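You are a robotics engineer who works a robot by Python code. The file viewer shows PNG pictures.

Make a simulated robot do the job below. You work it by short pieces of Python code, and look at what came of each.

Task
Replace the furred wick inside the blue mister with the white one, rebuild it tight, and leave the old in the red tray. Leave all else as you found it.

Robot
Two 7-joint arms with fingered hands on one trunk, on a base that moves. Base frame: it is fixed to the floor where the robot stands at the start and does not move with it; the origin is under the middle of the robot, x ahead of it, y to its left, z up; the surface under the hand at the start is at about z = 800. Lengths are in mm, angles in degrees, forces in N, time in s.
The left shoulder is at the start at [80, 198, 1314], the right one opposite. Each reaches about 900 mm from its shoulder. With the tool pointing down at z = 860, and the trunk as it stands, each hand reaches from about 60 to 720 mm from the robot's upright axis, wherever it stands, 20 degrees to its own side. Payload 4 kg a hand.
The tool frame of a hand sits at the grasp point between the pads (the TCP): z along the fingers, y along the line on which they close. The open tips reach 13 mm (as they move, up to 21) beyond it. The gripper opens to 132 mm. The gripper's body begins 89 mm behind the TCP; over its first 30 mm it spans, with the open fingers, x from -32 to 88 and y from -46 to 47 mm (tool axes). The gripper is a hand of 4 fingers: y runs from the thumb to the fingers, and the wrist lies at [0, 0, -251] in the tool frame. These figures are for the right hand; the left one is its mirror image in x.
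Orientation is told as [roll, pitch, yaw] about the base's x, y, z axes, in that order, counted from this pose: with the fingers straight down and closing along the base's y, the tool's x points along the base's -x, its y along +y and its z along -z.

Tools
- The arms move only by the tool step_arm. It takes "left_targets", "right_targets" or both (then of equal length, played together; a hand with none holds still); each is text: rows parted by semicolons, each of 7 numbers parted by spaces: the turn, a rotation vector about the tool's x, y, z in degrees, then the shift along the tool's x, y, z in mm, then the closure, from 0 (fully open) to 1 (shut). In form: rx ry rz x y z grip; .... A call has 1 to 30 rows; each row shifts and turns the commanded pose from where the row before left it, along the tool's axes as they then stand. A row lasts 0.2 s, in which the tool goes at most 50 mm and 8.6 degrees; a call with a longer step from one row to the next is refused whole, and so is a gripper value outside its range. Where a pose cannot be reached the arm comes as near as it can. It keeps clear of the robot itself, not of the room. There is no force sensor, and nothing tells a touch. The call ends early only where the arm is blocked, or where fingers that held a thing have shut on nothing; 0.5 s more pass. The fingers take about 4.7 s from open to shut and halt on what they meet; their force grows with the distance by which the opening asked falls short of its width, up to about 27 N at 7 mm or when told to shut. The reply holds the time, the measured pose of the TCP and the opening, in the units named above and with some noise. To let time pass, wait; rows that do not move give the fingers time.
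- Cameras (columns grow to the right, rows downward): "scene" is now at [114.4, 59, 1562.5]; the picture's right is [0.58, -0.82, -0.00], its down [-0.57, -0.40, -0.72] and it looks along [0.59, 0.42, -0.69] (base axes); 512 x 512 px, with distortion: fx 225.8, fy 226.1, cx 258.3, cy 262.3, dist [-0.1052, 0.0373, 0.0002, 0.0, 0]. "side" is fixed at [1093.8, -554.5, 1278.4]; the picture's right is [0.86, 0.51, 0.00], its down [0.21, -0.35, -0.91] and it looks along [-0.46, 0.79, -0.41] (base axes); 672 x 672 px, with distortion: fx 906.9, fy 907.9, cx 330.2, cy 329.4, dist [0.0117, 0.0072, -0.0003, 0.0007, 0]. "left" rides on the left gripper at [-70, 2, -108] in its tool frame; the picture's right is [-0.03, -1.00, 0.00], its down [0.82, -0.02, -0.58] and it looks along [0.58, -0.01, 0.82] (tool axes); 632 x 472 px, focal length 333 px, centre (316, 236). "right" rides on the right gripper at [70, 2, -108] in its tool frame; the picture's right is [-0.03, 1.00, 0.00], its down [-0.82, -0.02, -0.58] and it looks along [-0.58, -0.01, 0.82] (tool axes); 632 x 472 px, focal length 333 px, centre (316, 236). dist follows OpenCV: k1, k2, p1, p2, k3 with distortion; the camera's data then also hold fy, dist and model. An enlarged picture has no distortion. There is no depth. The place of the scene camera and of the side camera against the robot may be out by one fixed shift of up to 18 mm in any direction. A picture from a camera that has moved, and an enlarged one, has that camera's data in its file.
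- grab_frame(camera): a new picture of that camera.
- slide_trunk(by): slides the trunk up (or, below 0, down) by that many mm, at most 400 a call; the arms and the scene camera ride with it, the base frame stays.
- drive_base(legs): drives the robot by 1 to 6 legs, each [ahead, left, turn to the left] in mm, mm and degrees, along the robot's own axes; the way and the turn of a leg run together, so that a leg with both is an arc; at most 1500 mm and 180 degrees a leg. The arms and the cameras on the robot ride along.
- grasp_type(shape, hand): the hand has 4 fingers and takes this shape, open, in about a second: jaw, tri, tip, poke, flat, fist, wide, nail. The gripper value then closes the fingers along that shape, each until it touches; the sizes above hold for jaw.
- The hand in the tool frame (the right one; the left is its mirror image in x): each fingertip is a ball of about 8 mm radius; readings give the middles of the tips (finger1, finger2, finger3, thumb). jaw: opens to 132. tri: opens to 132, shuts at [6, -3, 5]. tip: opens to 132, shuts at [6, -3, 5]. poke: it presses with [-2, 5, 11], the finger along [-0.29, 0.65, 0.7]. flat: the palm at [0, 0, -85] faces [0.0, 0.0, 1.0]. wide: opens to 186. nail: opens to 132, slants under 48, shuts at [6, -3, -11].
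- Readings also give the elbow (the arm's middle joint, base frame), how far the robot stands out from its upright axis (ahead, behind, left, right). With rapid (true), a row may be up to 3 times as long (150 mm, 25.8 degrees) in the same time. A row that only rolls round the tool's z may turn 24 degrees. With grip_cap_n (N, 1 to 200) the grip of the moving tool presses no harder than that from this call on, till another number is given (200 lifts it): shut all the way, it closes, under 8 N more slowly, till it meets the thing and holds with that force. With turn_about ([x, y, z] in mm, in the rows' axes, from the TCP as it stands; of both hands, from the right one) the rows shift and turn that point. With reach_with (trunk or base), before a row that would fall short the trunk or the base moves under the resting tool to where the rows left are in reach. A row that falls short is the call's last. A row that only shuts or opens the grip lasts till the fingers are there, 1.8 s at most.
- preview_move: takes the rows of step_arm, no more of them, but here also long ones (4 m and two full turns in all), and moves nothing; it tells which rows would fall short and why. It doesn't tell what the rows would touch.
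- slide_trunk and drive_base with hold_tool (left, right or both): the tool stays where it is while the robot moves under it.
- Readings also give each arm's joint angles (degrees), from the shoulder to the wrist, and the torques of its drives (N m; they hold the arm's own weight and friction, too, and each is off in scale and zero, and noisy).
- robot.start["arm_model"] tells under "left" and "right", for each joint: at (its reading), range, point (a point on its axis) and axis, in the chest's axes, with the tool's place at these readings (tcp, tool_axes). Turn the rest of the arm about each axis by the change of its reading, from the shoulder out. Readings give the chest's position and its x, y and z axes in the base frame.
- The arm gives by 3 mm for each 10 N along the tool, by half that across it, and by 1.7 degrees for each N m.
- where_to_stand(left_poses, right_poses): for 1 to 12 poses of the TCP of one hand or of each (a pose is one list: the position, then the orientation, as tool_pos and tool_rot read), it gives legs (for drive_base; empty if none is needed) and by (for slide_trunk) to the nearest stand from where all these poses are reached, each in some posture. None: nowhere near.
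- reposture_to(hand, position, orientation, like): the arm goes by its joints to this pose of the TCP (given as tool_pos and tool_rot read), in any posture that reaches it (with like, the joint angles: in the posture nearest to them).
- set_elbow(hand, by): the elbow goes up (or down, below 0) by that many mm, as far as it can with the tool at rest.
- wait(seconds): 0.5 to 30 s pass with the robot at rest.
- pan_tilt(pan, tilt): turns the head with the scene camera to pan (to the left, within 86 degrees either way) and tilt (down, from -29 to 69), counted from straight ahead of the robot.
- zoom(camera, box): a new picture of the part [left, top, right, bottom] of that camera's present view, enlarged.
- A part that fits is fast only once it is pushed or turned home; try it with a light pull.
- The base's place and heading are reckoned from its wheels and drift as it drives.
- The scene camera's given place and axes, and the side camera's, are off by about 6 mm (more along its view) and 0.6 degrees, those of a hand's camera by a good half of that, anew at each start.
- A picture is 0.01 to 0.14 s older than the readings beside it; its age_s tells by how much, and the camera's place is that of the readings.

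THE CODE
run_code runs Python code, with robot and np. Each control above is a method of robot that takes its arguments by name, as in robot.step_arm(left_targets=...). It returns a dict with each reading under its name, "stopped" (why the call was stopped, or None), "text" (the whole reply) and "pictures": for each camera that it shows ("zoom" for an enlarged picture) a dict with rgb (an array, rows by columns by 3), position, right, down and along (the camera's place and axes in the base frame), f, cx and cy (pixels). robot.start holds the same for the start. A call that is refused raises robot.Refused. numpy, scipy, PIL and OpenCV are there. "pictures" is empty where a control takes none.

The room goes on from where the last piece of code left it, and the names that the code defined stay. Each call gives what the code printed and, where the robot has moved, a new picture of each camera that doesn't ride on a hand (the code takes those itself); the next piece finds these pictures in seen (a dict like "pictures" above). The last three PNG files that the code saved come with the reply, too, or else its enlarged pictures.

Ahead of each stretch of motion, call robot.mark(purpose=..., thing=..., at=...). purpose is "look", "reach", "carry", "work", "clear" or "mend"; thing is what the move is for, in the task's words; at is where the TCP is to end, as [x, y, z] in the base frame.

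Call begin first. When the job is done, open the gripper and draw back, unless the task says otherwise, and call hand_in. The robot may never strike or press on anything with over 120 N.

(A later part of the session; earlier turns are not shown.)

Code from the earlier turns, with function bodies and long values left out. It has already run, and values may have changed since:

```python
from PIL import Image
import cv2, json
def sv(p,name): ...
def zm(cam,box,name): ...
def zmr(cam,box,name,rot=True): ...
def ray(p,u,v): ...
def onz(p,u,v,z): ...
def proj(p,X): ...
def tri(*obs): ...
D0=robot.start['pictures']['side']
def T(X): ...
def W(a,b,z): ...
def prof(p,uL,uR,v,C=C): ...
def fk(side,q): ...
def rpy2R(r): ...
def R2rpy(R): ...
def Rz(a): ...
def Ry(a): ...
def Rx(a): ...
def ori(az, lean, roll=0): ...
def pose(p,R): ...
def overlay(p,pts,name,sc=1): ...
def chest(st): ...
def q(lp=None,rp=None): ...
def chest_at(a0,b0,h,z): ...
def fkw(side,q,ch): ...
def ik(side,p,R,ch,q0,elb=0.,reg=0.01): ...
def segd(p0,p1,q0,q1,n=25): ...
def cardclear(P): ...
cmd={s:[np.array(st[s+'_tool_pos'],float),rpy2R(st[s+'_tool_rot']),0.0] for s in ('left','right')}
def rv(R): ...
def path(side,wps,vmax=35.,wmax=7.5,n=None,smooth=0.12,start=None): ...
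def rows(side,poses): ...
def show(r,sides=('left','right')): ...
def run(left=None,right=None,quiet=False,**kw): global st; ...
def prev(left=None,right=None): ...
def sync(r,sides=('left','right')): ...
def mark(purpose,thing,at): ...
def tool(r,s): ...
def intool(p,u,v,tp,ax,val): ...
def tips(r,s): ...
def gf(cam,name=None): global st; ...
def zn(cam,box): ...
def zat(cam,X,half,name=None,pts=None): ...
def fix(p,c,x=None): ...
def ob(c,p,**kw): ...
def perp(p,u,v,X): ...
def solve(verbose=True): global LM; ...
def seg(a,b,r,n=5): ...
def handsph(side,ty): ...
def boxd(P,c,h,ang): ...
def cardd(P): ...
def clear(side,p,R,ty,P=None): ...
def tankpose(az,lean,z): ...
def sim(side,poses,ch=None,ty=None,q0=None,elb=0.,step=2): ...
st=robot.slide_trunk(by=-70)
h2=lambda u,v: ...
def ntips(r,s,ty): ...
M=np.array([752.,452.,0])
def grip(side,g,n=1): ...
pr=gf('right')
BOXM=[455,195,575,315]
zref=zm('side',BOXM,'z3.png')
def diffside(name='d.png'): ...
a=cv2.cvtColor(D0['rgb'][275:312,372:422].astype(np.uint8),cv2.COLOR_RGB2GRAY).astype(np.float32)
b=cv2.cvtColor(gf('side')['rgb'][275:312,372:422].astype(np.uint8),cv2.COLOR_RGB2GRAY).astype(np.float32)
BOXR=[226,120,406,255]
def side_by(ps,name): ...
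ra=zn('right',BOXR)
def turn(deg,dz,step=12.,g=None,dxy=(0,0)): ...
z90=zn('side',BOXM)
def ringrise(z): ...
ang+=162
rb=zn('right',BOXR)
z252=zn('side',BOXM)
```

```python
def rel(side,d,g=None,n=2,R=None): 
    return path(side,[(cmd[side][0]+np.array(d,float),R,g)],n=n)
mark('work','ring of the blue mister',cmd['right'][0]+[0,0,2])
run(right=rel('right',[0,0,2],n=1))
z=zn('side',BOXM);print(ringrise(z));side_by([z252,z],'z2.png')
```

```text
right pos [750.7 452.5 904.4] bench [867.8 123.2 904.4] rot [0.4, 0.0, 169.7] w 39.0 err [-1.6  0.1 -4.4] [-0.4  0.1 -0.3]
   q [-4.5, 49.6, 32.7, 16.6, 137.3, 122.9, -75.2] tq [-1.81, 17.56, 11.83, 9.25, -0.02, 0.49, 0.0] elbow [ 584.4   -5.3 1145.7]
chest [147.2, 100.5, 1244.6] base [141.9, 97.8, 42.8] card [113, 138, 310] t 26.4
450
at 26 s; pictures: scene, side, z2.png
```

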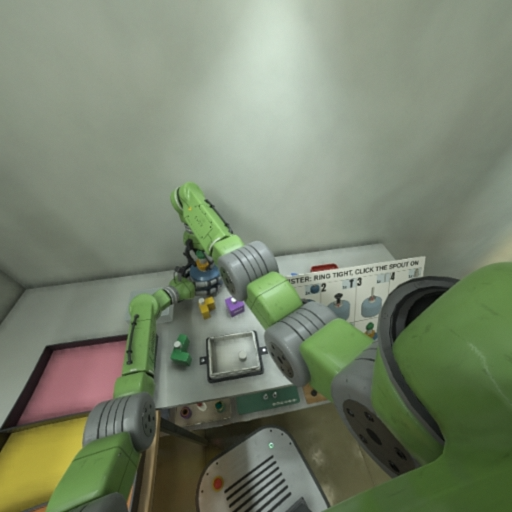

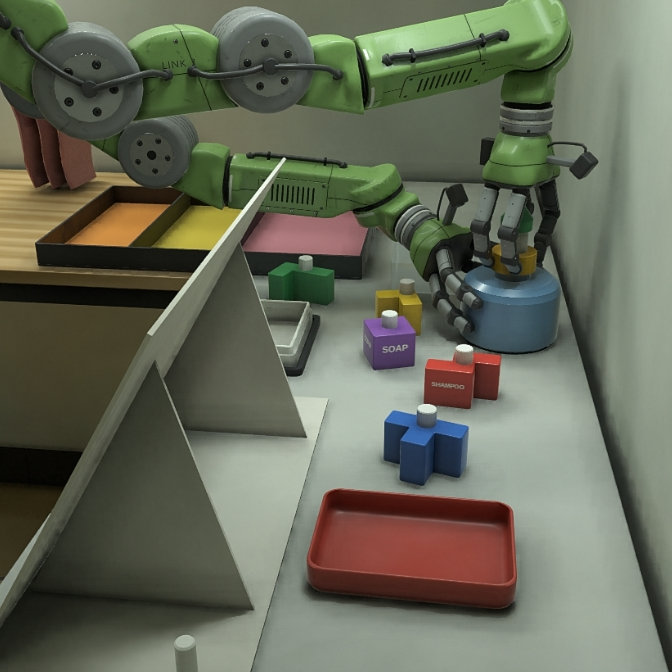

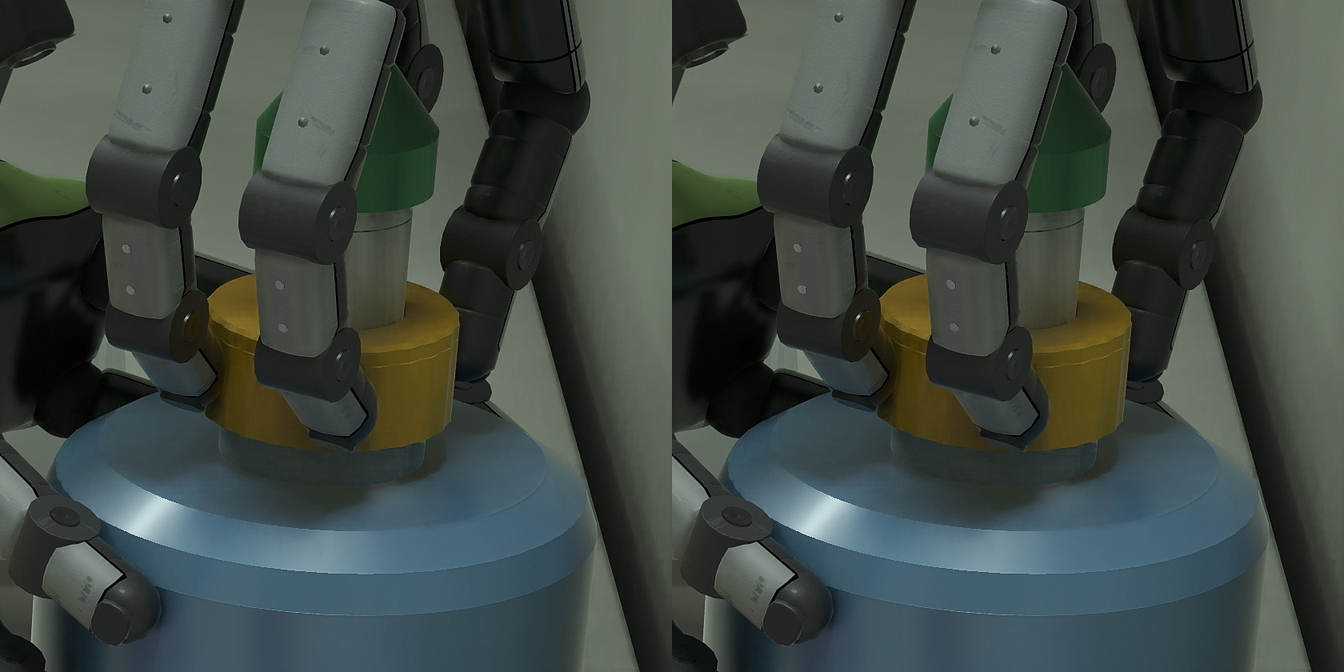

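```python
mark('work','ring of the blue mister',M+[0,0,909])
run(right=rel('right',[0.3,0,-1.8],n=1)+[(cmd['right'][0]+[0.3,0,-1.8],cmd['right'][1],0.58)],quiet=True)
print(st['right_grip_width'])
assert st['right_grip_width']>49
P=turn(-250,0,step=21);run(right=P+[(P[-1][0],P[-1][1],0.78)]*2)
print(ringrise(zn('side',BOXM)))
assert not st['stopped'] and 36<st['right_grip_width']<44
P=turn(135,1.1,step=13);P=[(p+[0,0,1.8],R,g) for p,R,g in P]
run(right=P);ang+=135
z=zn('side',BOXM);print(ringrise(z));side_by([z252,z],'z2.png');pl=gf('left','l.png')
```

```text
54.7
right pos [752.1 452.2 906.3] bench [869.  122.4 906.3] rot [-0.3, -0.2, -79.9] w 36.9 err [-0.5 -0.2 -0.7] [-0.2  0.3  0.1]
   q [-4.4, 57.8, 1.7, 48.4, 127.2, 138.3, 164.1] tq [-1.21, 16.96, 10.61, 8.78, -0.03, 0.46, -0.11] elbow [ 589.4    1.3 1099.2]
chest [146.9, 100.8, 1245.4] base [141.9, 97.8, 42.8] card [91, 135, 310] t 33.3
450
right pos [752.8 451.4 907.9] bench [869.3 121.4 907.9] rot [-0.1, 0.0, 55.2] w 36.8 err [ 0.2 -1.  -2. ] [-0.1 -0.1  0.2]
   q [-4.4, 51.6, 17.4, 36.7, 130.4, 133.6, 32.5] tq [-2.66, 18.74, 12.29, 9.66, 0.45, 1.24, -0.14] elbow [ 586.6   -3.1 1114.1]
chest [147.8, 100.8, 1243.9] base [141.9, 97.8, 42.8] card [95, 133, 309] t 36.2
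420
at 36 s; pictures: scene, side, z2.png, l.png
```

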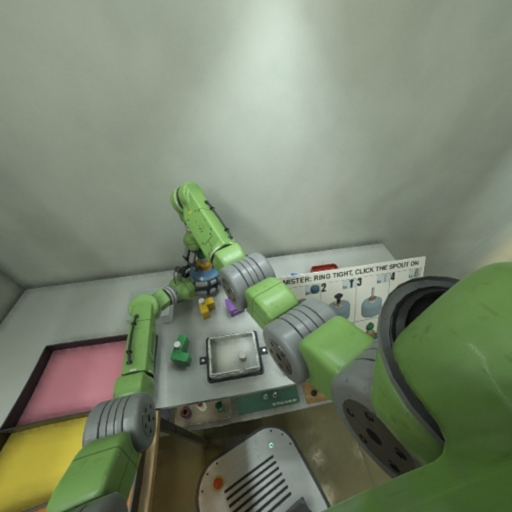

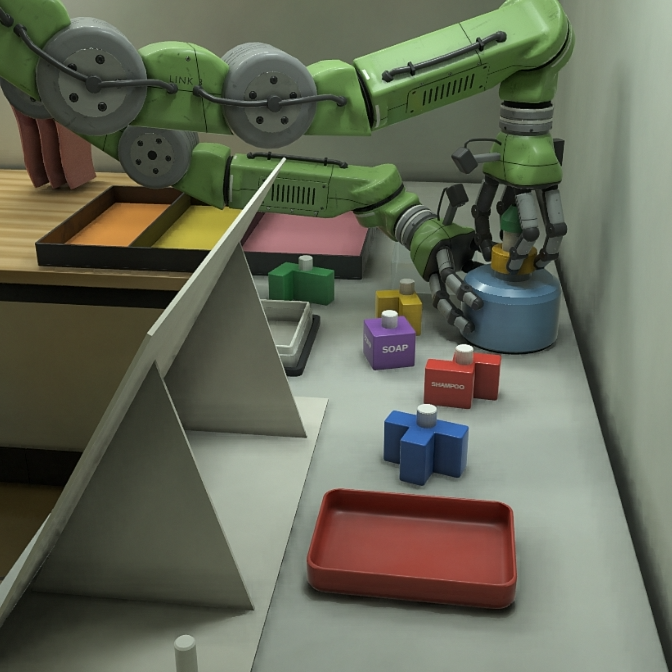

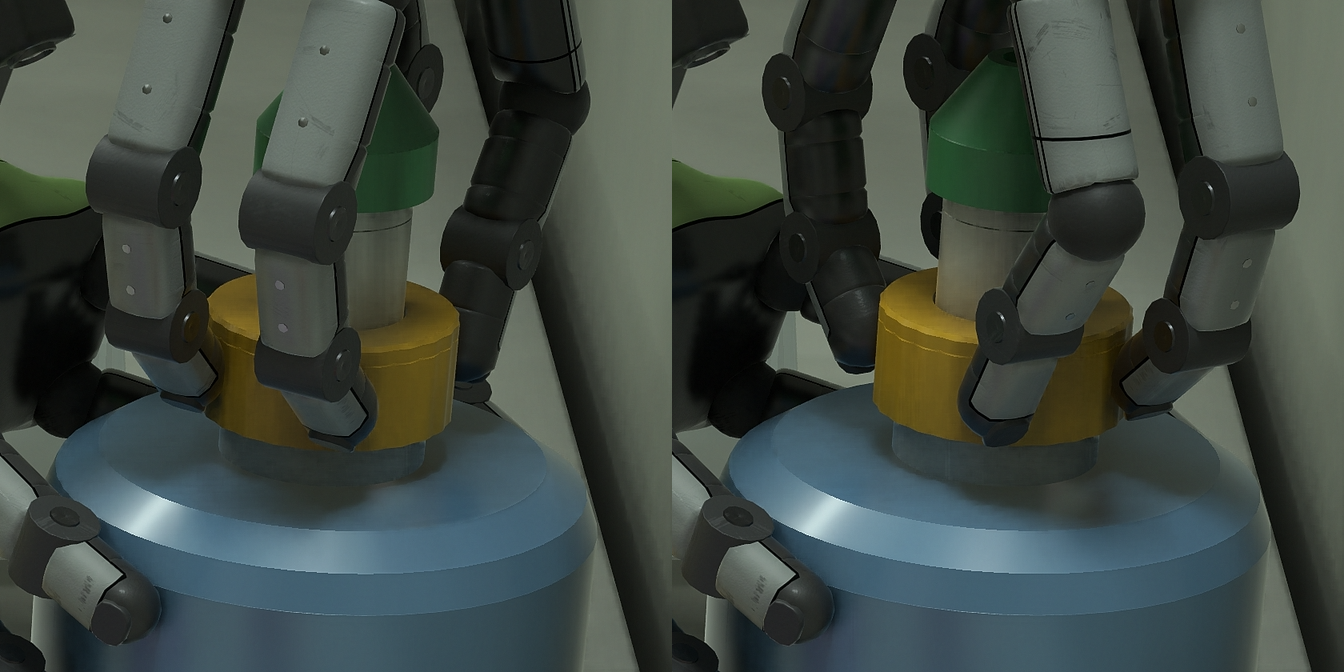

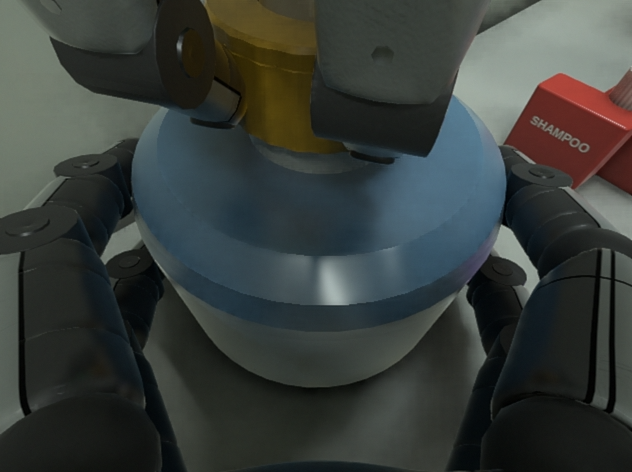

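```python
mark('work','ring of the blue mister',M+[0,0,911])
run(right=turn(115,1.5,step=13));ang+=115
z502=zn('side',BOXM);print(ang,ringrise(z502));side_by([z252,z502],'z2.png');pl=gf('left','l.png');print(st['right_fingertips'])
```

```text
right pos [752.  451.3 907. ] bench [868.6 121.6 907. ] rot [0.2, -0.2, 170.2] w 37.3 err [-0.6 -1.1 -4.4] [-0.2  0.2  0.2]
   q [-4.4, 49.4, 32.7, 17.4, 137.0, 123.7, -76.2] tq [-1.56, 19.26, 12.76, 10.82, 0.1, 0.95, -0.06] elbow [ 583.9   -4.7 1148.8]
chest [148.3, 100.3, 1243.5] base [141.9, 97.8, 42.8] card [110, 137, 309] t 38.7
502 440
[[17.6, 26.4, 5.0], [-18.4, 24.8, 4.0], [-18.2, -24.6, 4.0], [17.5, -24.2, 3.9]]
at 39 s; pictures: scene, side, z2.png, l.png
```

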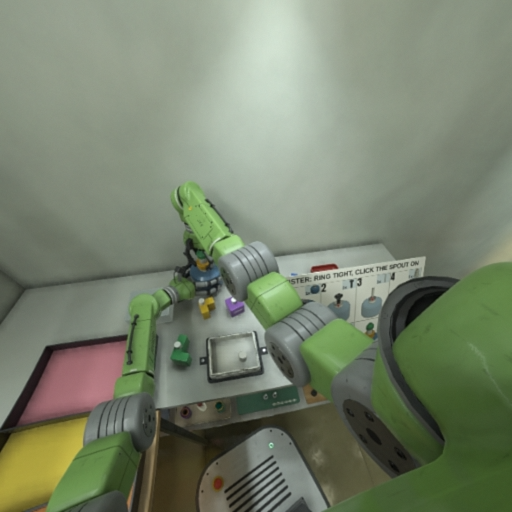

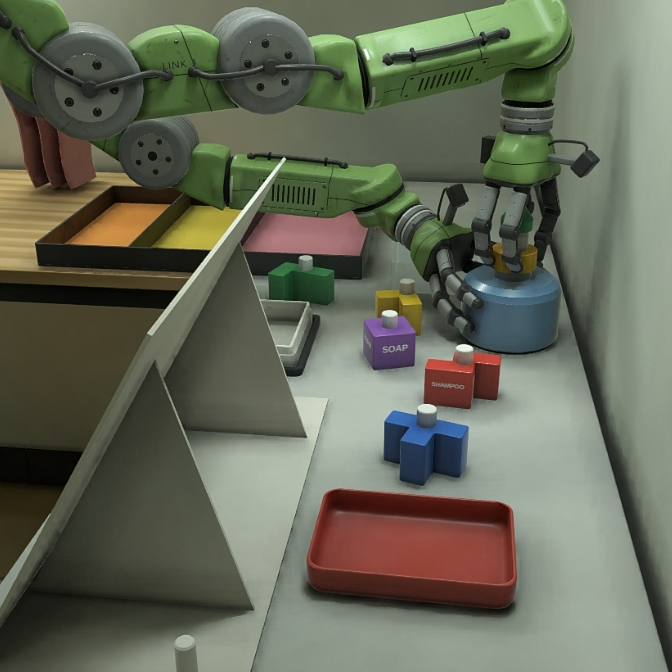

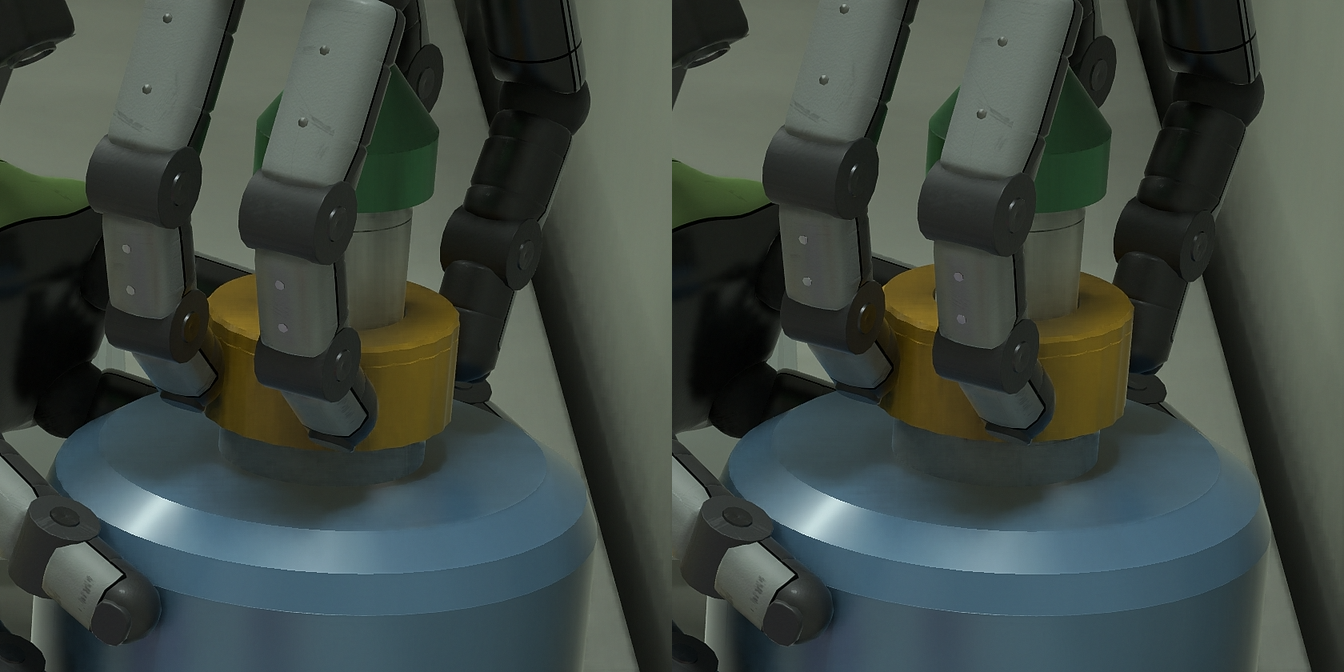

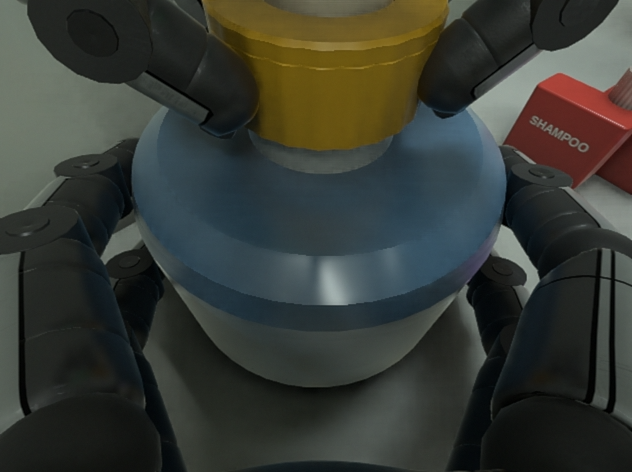

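```python
mark('work','ring of the blue mister',M+[0,0,912])
run(right=rel('right',[0,0,-2.2],n=1)+[(cmd['right'][0]+[0,0,-2.2],cmd['right'][1],0.58)],quiet=True)
assert st['right_grip_width']>49
P=turn(-250,0,step=21);run(right=P+[(P[-1][0],P[-1][1],0.78)]*2)
print(ringrise(zn('side',BOXM)))
assert not st['stopped'] and 34<st['right_grip_width']<44
P=turn(90,0.8,step=13);P=[(p+[0,0,2.2],R,g) for p,R,g in P]
run(right=P);ang+=90
z=zn('side',BOXM);print(ang,ringrise(z));side_by([z90,z],'z2.png');pl=gf('left','l.png')
```

```text
right pos [752.2 451.4 909.3] bench [868.8 121.6 909.3] rot [0.2, 0.0, -80.0] w 37.5 err [-0.4 -1.   0.1] [ 0.  -0.2  0. ]
   q [-4.5, 57.6, 1.6, 49.2, 127.0, 138.4, 164.1] tq [-2.44, 17.67, 10.24, 9.08, 0.23, 0.37, -0.02] elbow [ 590.4   -0.9 1100.9]
chest [146.1, 99.6, 1243.3] base [141.9, 97.8, 42.8] card [91, 133, 308] t 45.6
441
right pos [752.2 451.9 909.6] bench [869.  122.1 909.6] rot [-0.2, 0.2, 10.1] w 37.5 err [-0.4 -0.5 -2.6] [-0.2  0.2  0.1]
   q [-4.5, 53.9, 11.6, 41.5, 128.5, 136.4, 75.6] tq [-2.34, 20.43, 12.66, 10.11, 0.43, 0.76, -0.17] elbow [ 587.    -1.7 1110.2]
chest [148.4, 99.8, 1244.9] base [141.9, 97.8, 42.8] card [93, 134, 309] t 47.6
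592 436
at 48 s; pictures: scene, side, z2.png, l.png
```

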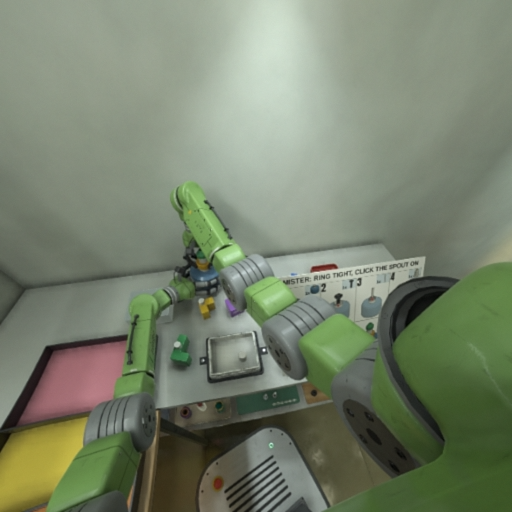

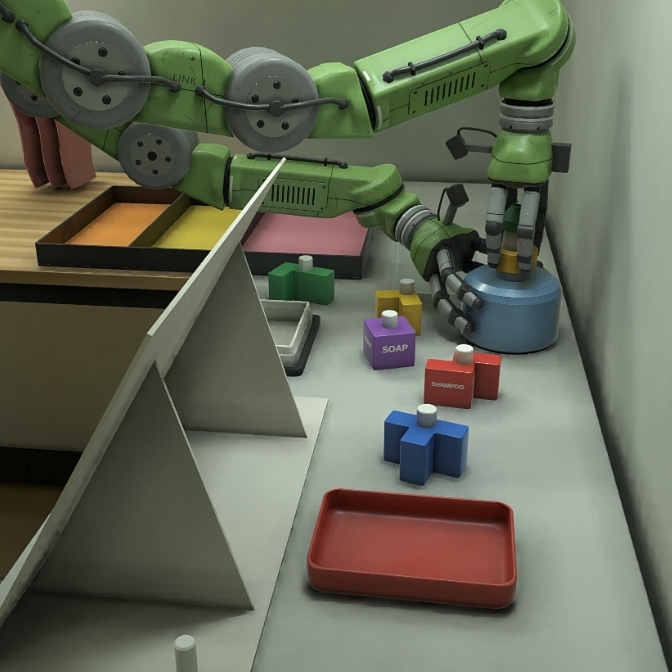

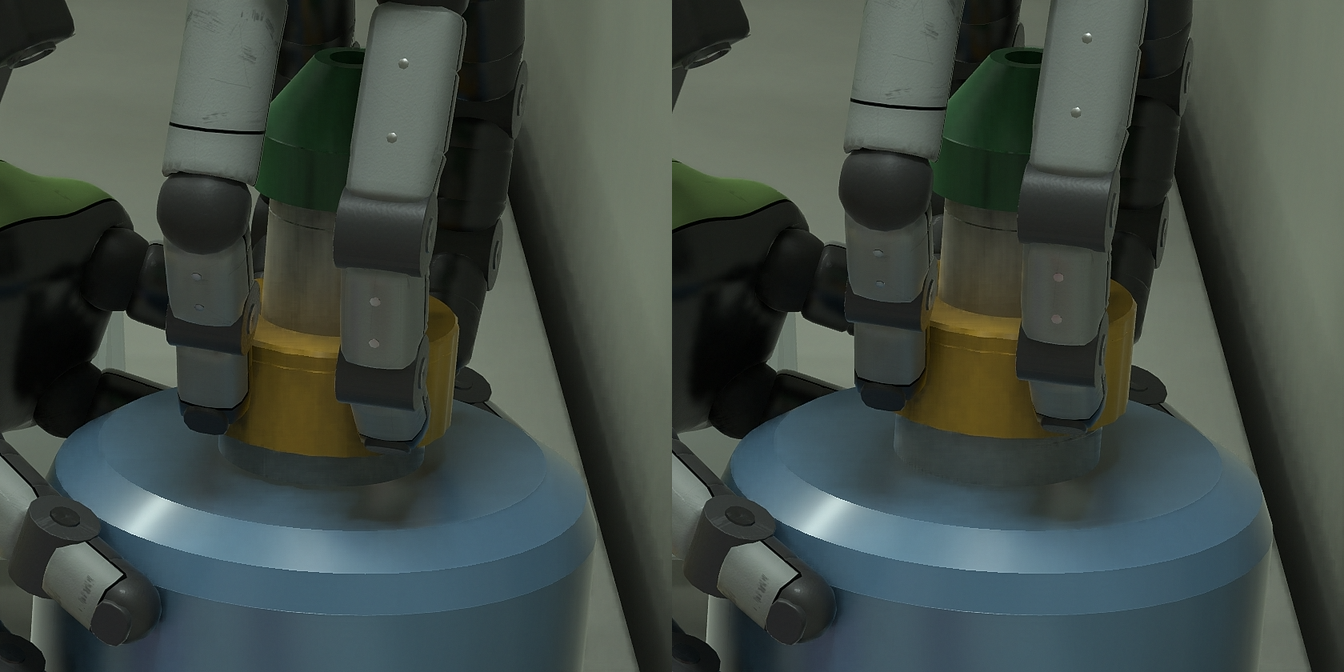

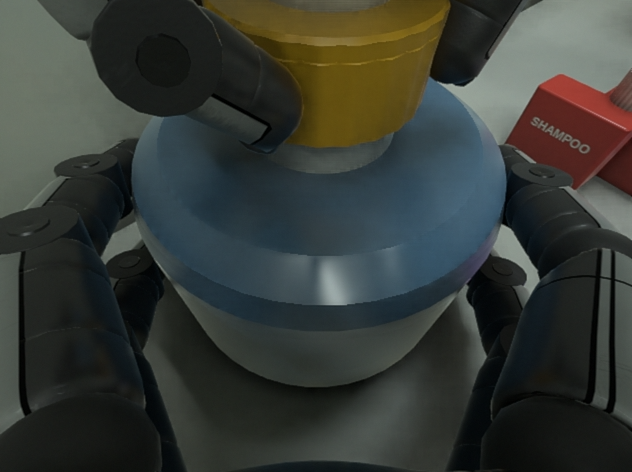

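```python
mark('work','ring of the blue mister',M+[0,0,913])
run(right=turn(160,1.3,step=13,dxy=(-0.4,0)));ang+=160
z752=zn('side',BOXM);print(ang,ringrise(z752));side_by([z502,z752],'z2.png');pl=gf('left','l.png');print(st['right_fingertips'],st['left_joint torques'])
```

```text
right pos [752.5 451.  911.4] bench [868.9 121.1 911.4] rot [-0.2, 0.0, 170.4] w 37.7 err [ 0.3 -1.4 -2.1] [ 0.2 -0.   0.4]
   q [-4.4, 48.6, 33.7, 17.8, 136.9, 123.8, -76.6] tq [-2.79, 19.73, 12.65, 10.15, 0.48, 1.13, -0.04] elbow [ 585.2   -7.2 1144.9]
chest [148.4, 100.2, 1245.0] base [141.9, 97.8, 42.8] card [110, 136, 308] t 50.8
752 429
[[17.7, 24.6, 4.4], [-17.9, 24.9, 3.9], [-17.2, -25.2, 4.1], [19.1, -23.8, 4.3]] [-2.1, 15.07, 10.33, 5.72, 0.41, 0.58, 0.09]
at 51 s; pictures: scene, side, z2.png, l.png
```

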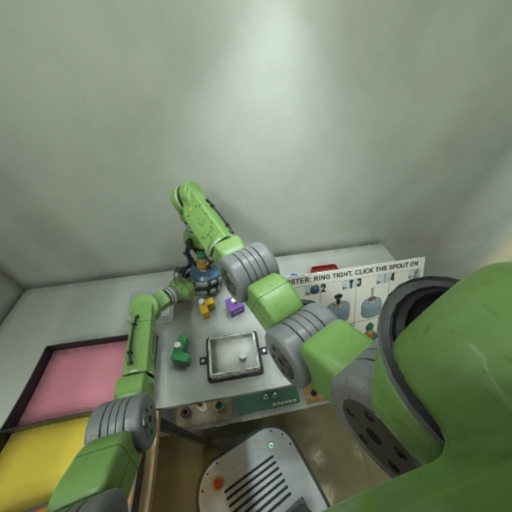

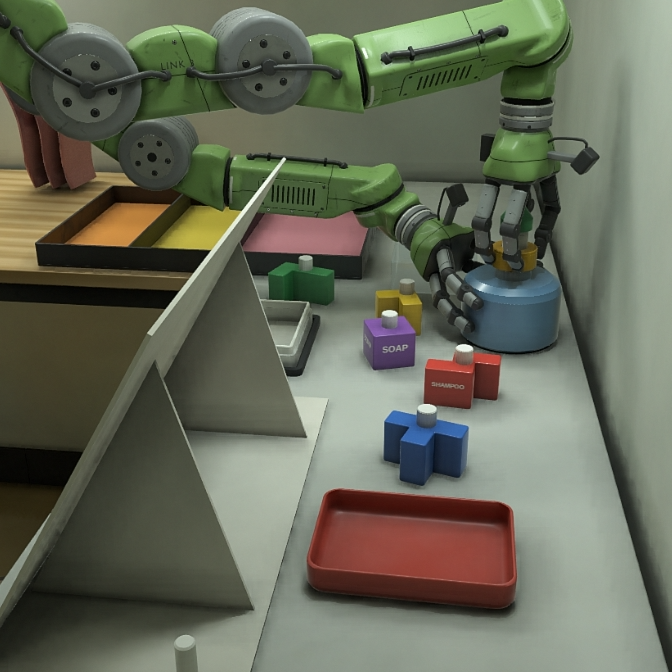

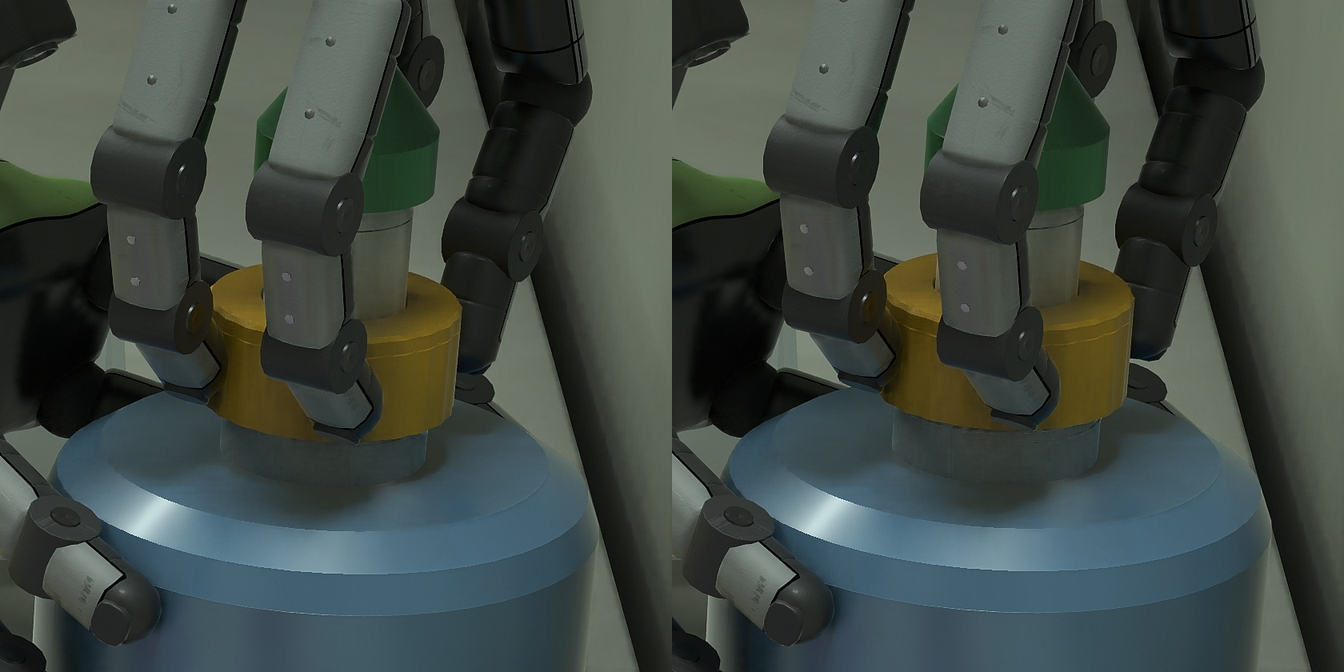

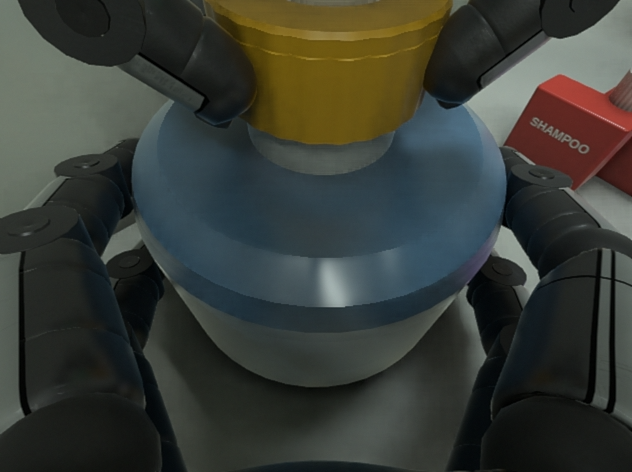

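```python
mark('work','ring of the blue mister',M+[0,0,915])
run(right=rel('right',[0,0,-2.2],n=1)+[(cmd['right'][0]+[0,0,-2.2],cmd['right'][1],0.58)],quiet=True)
assert st['right_grip_width']>49
P=turn(-250,0,step=21);run(right=P+[(P[-1][0],P[-1][1],0.78)]*2)
zz1=zn('side',BOXM);print(ringrise(zz1))
assert not st['stopped'] and 34<st['right_grip_width']<44
P=turn(180,1.5,step=13);P=[(p+[0,0,1.5],R,g) for p,R,g in P]
run(right=P);ang+=180
z=zn('side',BOXM);print(ang,ringrise(z));side_by([zz1,z],'z2.png');pl=gf('left','l.png')
```

```text
right pos [752.1 450.5 909.7] bench [868.3 120.8 909.7] rot [0.1, 0.0, -79.7] w 37.7 err [-0.1 -1.9 -1.6] [ 0.  -0.1  0.3]
   q [-4.4, 57.6, 1.7, 49.3, 126.9, 138.8, 163.7] tq [-1.6, 17.25, 9.77, 8.16, 0.29, 0.32, 0.1] elbow [ 589.4   -0.9 1102.2]
chest [145.9, 99.4, 1246.5] base [141.9, 97.8, 42.8] card [91, 133, 308] t 57.1
432
right pos [751.8 451.4 915. ] bench [868.4 121.8 915. ] rot [0.1, 0.3, 100.2] w 37.7 err [-0.4 -1.   0.7] [-0.3  0.   0.2]
   q [-4.4, 51.1, 22.8, 30.4, 131.9, 131.4, -11.1] tq [-2.03, 15.07, 9.12, 6.3, 0.14, 0.44, -0.06] elbow [ 585.3   -2.2 1128.4]
chest [145.5, 99.4, 1246.6] base [141.9, 97.8, 42.8] card [103, 136, 309] t 60.6
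932 410
at 61 s; pictures: scene, side, z2.png, l.png
```

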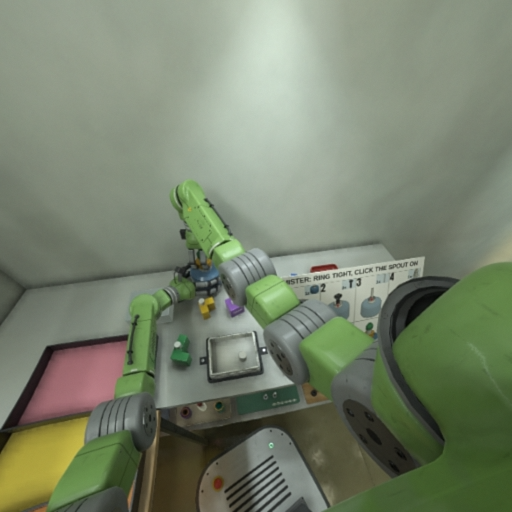

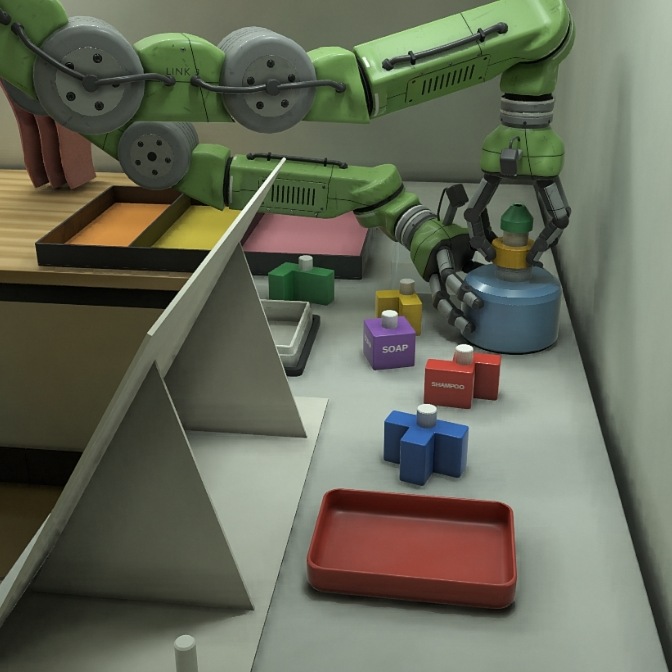

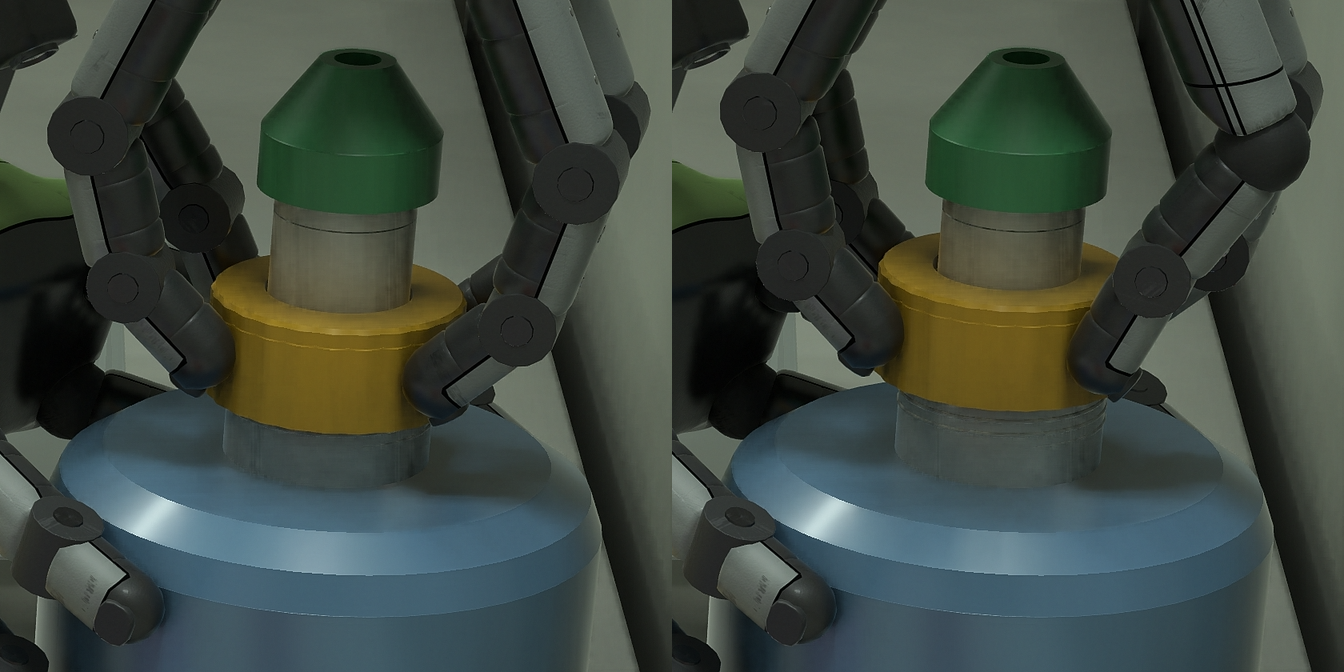

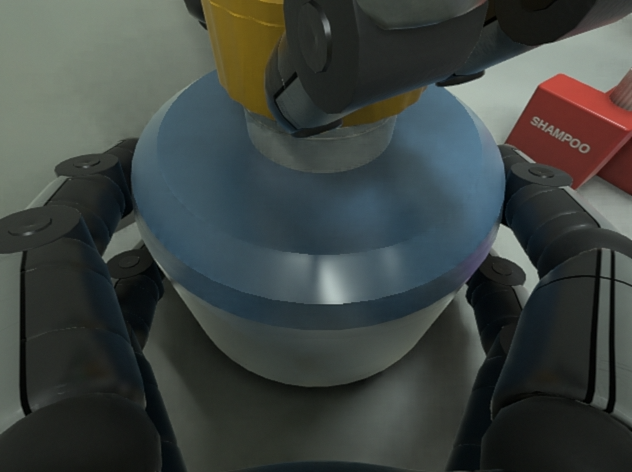

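```python
FREE=[cmd['right'][0].copy(),cmd['right'][1].copy()];stFree=st;zFree=z;rFree=zn('right',BOXR)
mark('carry','ring, head and spout of the blue mister',M+[0,0,943])
run(right=rel('right',[0.5,0.2,28],n=7))
z=zn('side',[455,175,575,295]);sv(z,'z2.png');pl=gf('left','l.png');pr=gf('right','r.png')
```

```text
right pos [752.3 450.7 943.9] bench [868.6 120.9 943.9] rot [0.0, 0.1, 100.0] w 37.7 err [-0.4 -1.9  1.6] [-0.1 -0.   0. ]
   q [-4.4, 51.9, 26.3, 28.6, 128.9, 136.0, -14.1] tq [-1.38, 15.16, 9.33, 7.73, -0.16, 0.12, -0.13] elbow [ 590.3   -0.7 1143.3]
chest [145.5, 99.6, 1246.6] base [141.9, 97.8, 42.8] card [112, 145, 313] t 62.5
at 62 s; pictures: scene, side, z2.png, l.png, r.png
```

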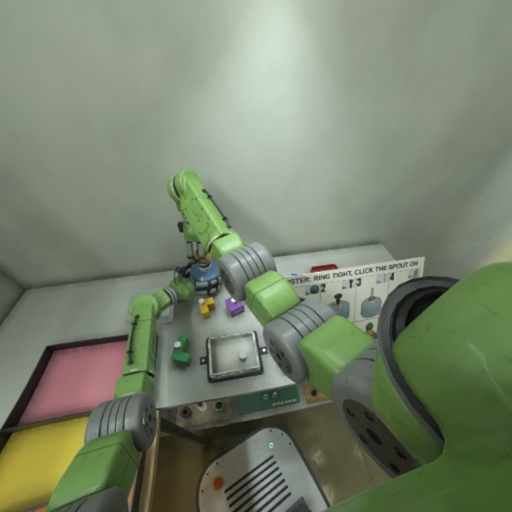

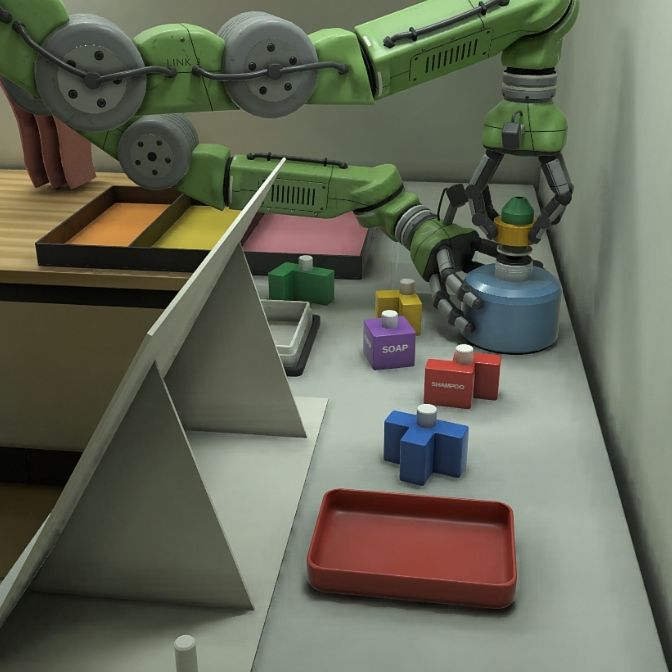

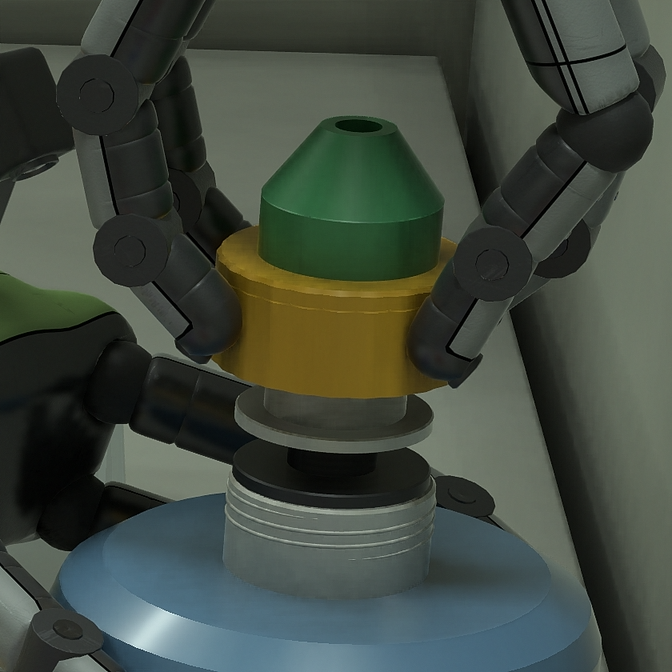

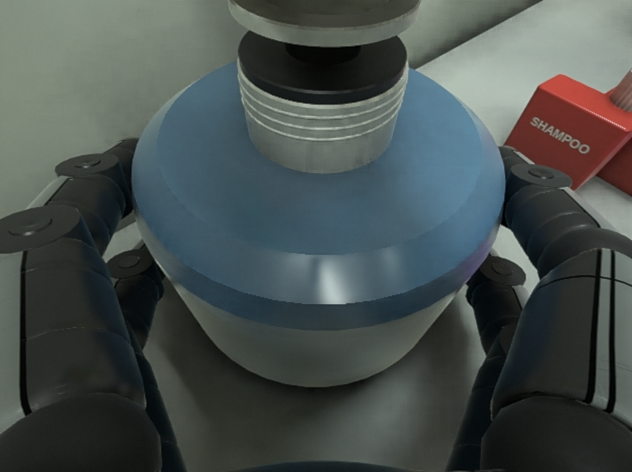

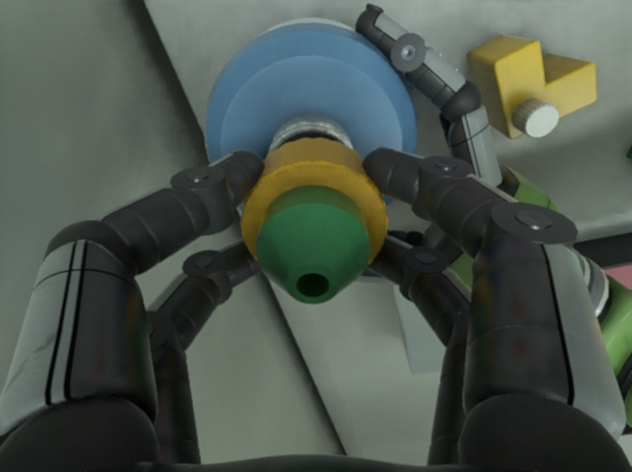

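```python
H1=[cmd['right'][0].copy(),cmd['right'][1].copy()];zH1=z
mark('carry','ring, head and spout of the blue mister',M+[0,0,995])
run(right=rel('right',[0,0.5,52],n=6))
zW=zn('side',[455,160,575,280]);sv(zW,'z2.png');pl=gf('left','l.png');pr=gf('right','r.png')
zsW=zat('scene',M+[0,0,930],40,'z3.png')
```

```text
right pos [752.9 452.  994.5] bench [869.7 121.9 994.5] rot [0.1, 0.1, 100.0] w 37.7 err [ 0.2 -1.1  0.2] [-0.1  0.1 -0. ]
   q [-4.4, 55.3, 31.4, 23.6, 123.9, 142.8, -19.1] tq [-1.01, 16.25, 8.91, 7.1, -0.17, 0.0, -0.05] elbow [ 593.1   -0.3 1177.6]
chest [145.5, 99.6, 1246.5] base [141.9, 97.8, 42.8] card [135, 169, 325] t 64.2
at 64 s; pictures: scene, side, l.png, r.png, z3.png
```

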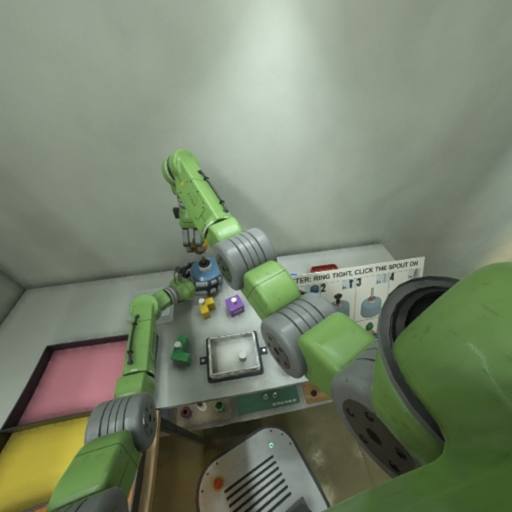

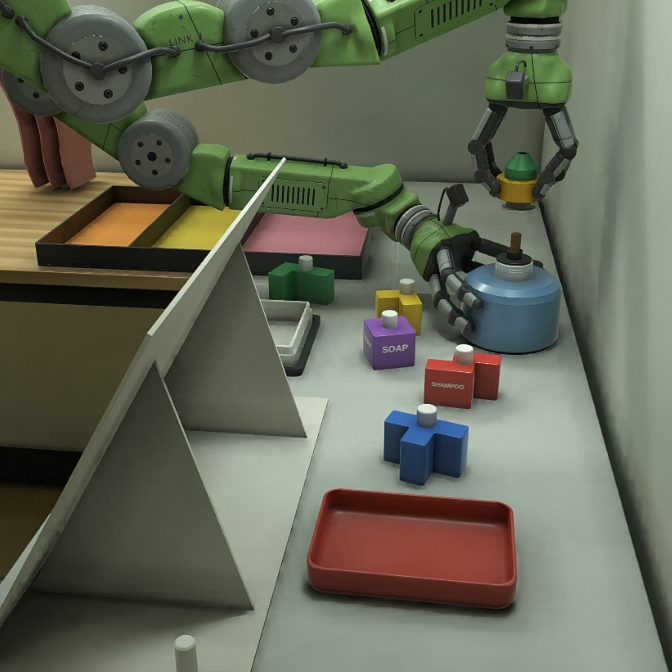

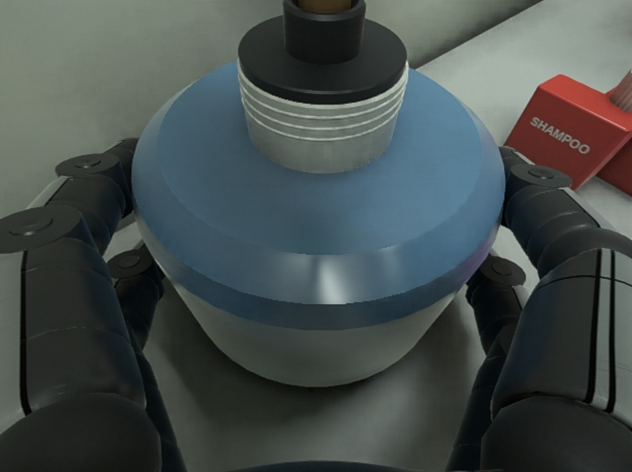

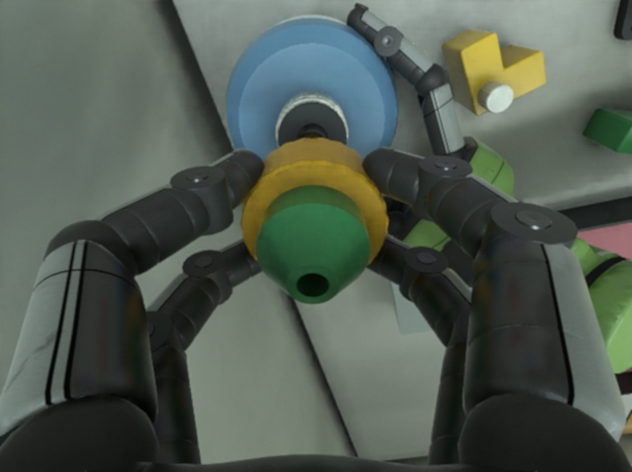

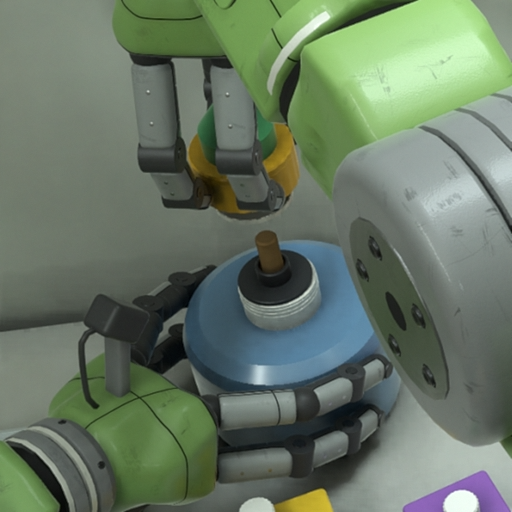

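```python
H2=[cmd['right'][0].copy(),cmd['right'][1].copy()]
overlay(fix(zW,'side'),[M+[0,0,z] for z in (900,910,920,930,940,970)],'z2.png',2)
for a,b in ((870,-20),(885,-50),(800,25),(660,110),(660,-10),(850,-130)):
    for zc in (0,):
        p=W(a,b,817);qq,e=ik('right',p,cmd['right'][1],chest(st),st['right_joint angles'],elb=0.0)
        print(a,b,qq,round(e,1),clear('right',p,cmd['right'][1],34,fkw('right',qq,chest(st))[2]))
```

```text
870 -20 [  8.8  35.   26.2  37.5 137.8 122.1 -18.3] 0.0 [('card', -36), ('red', -16), ('table', 3)]
885 -50 [ 12.   38.8  23.5  34.5 139.5 119.3 -19.9] 0.0 [('card', -46), ('red', -24), ('redk', -4)]
800 25 [  2.4  17.2  37.7  51.4 129.7 134.8 -20. ] 0.0 [('soap', -15), ('card', -11), ('soapk', -3)]
660 110 [-14.6  -4.8  47.5  70.8 118.1 149.9 -14.6] 0.0 [('box', -19), ('yel2', -8), ('table', 3)]
660 -10 [  1.1 -19.4  56.5  77.4 116.4 152.1 -32.1] 0.0 [('box', -19), ('soap', -5), ('table', 3)]
850 -130 [ 20.   24.3  35.2  43.  134.1 128.2 -33.2] 0.0 [('card', -47), ('table', 3), ('red', 7)]
at 64 s; pictures: z2.png
```

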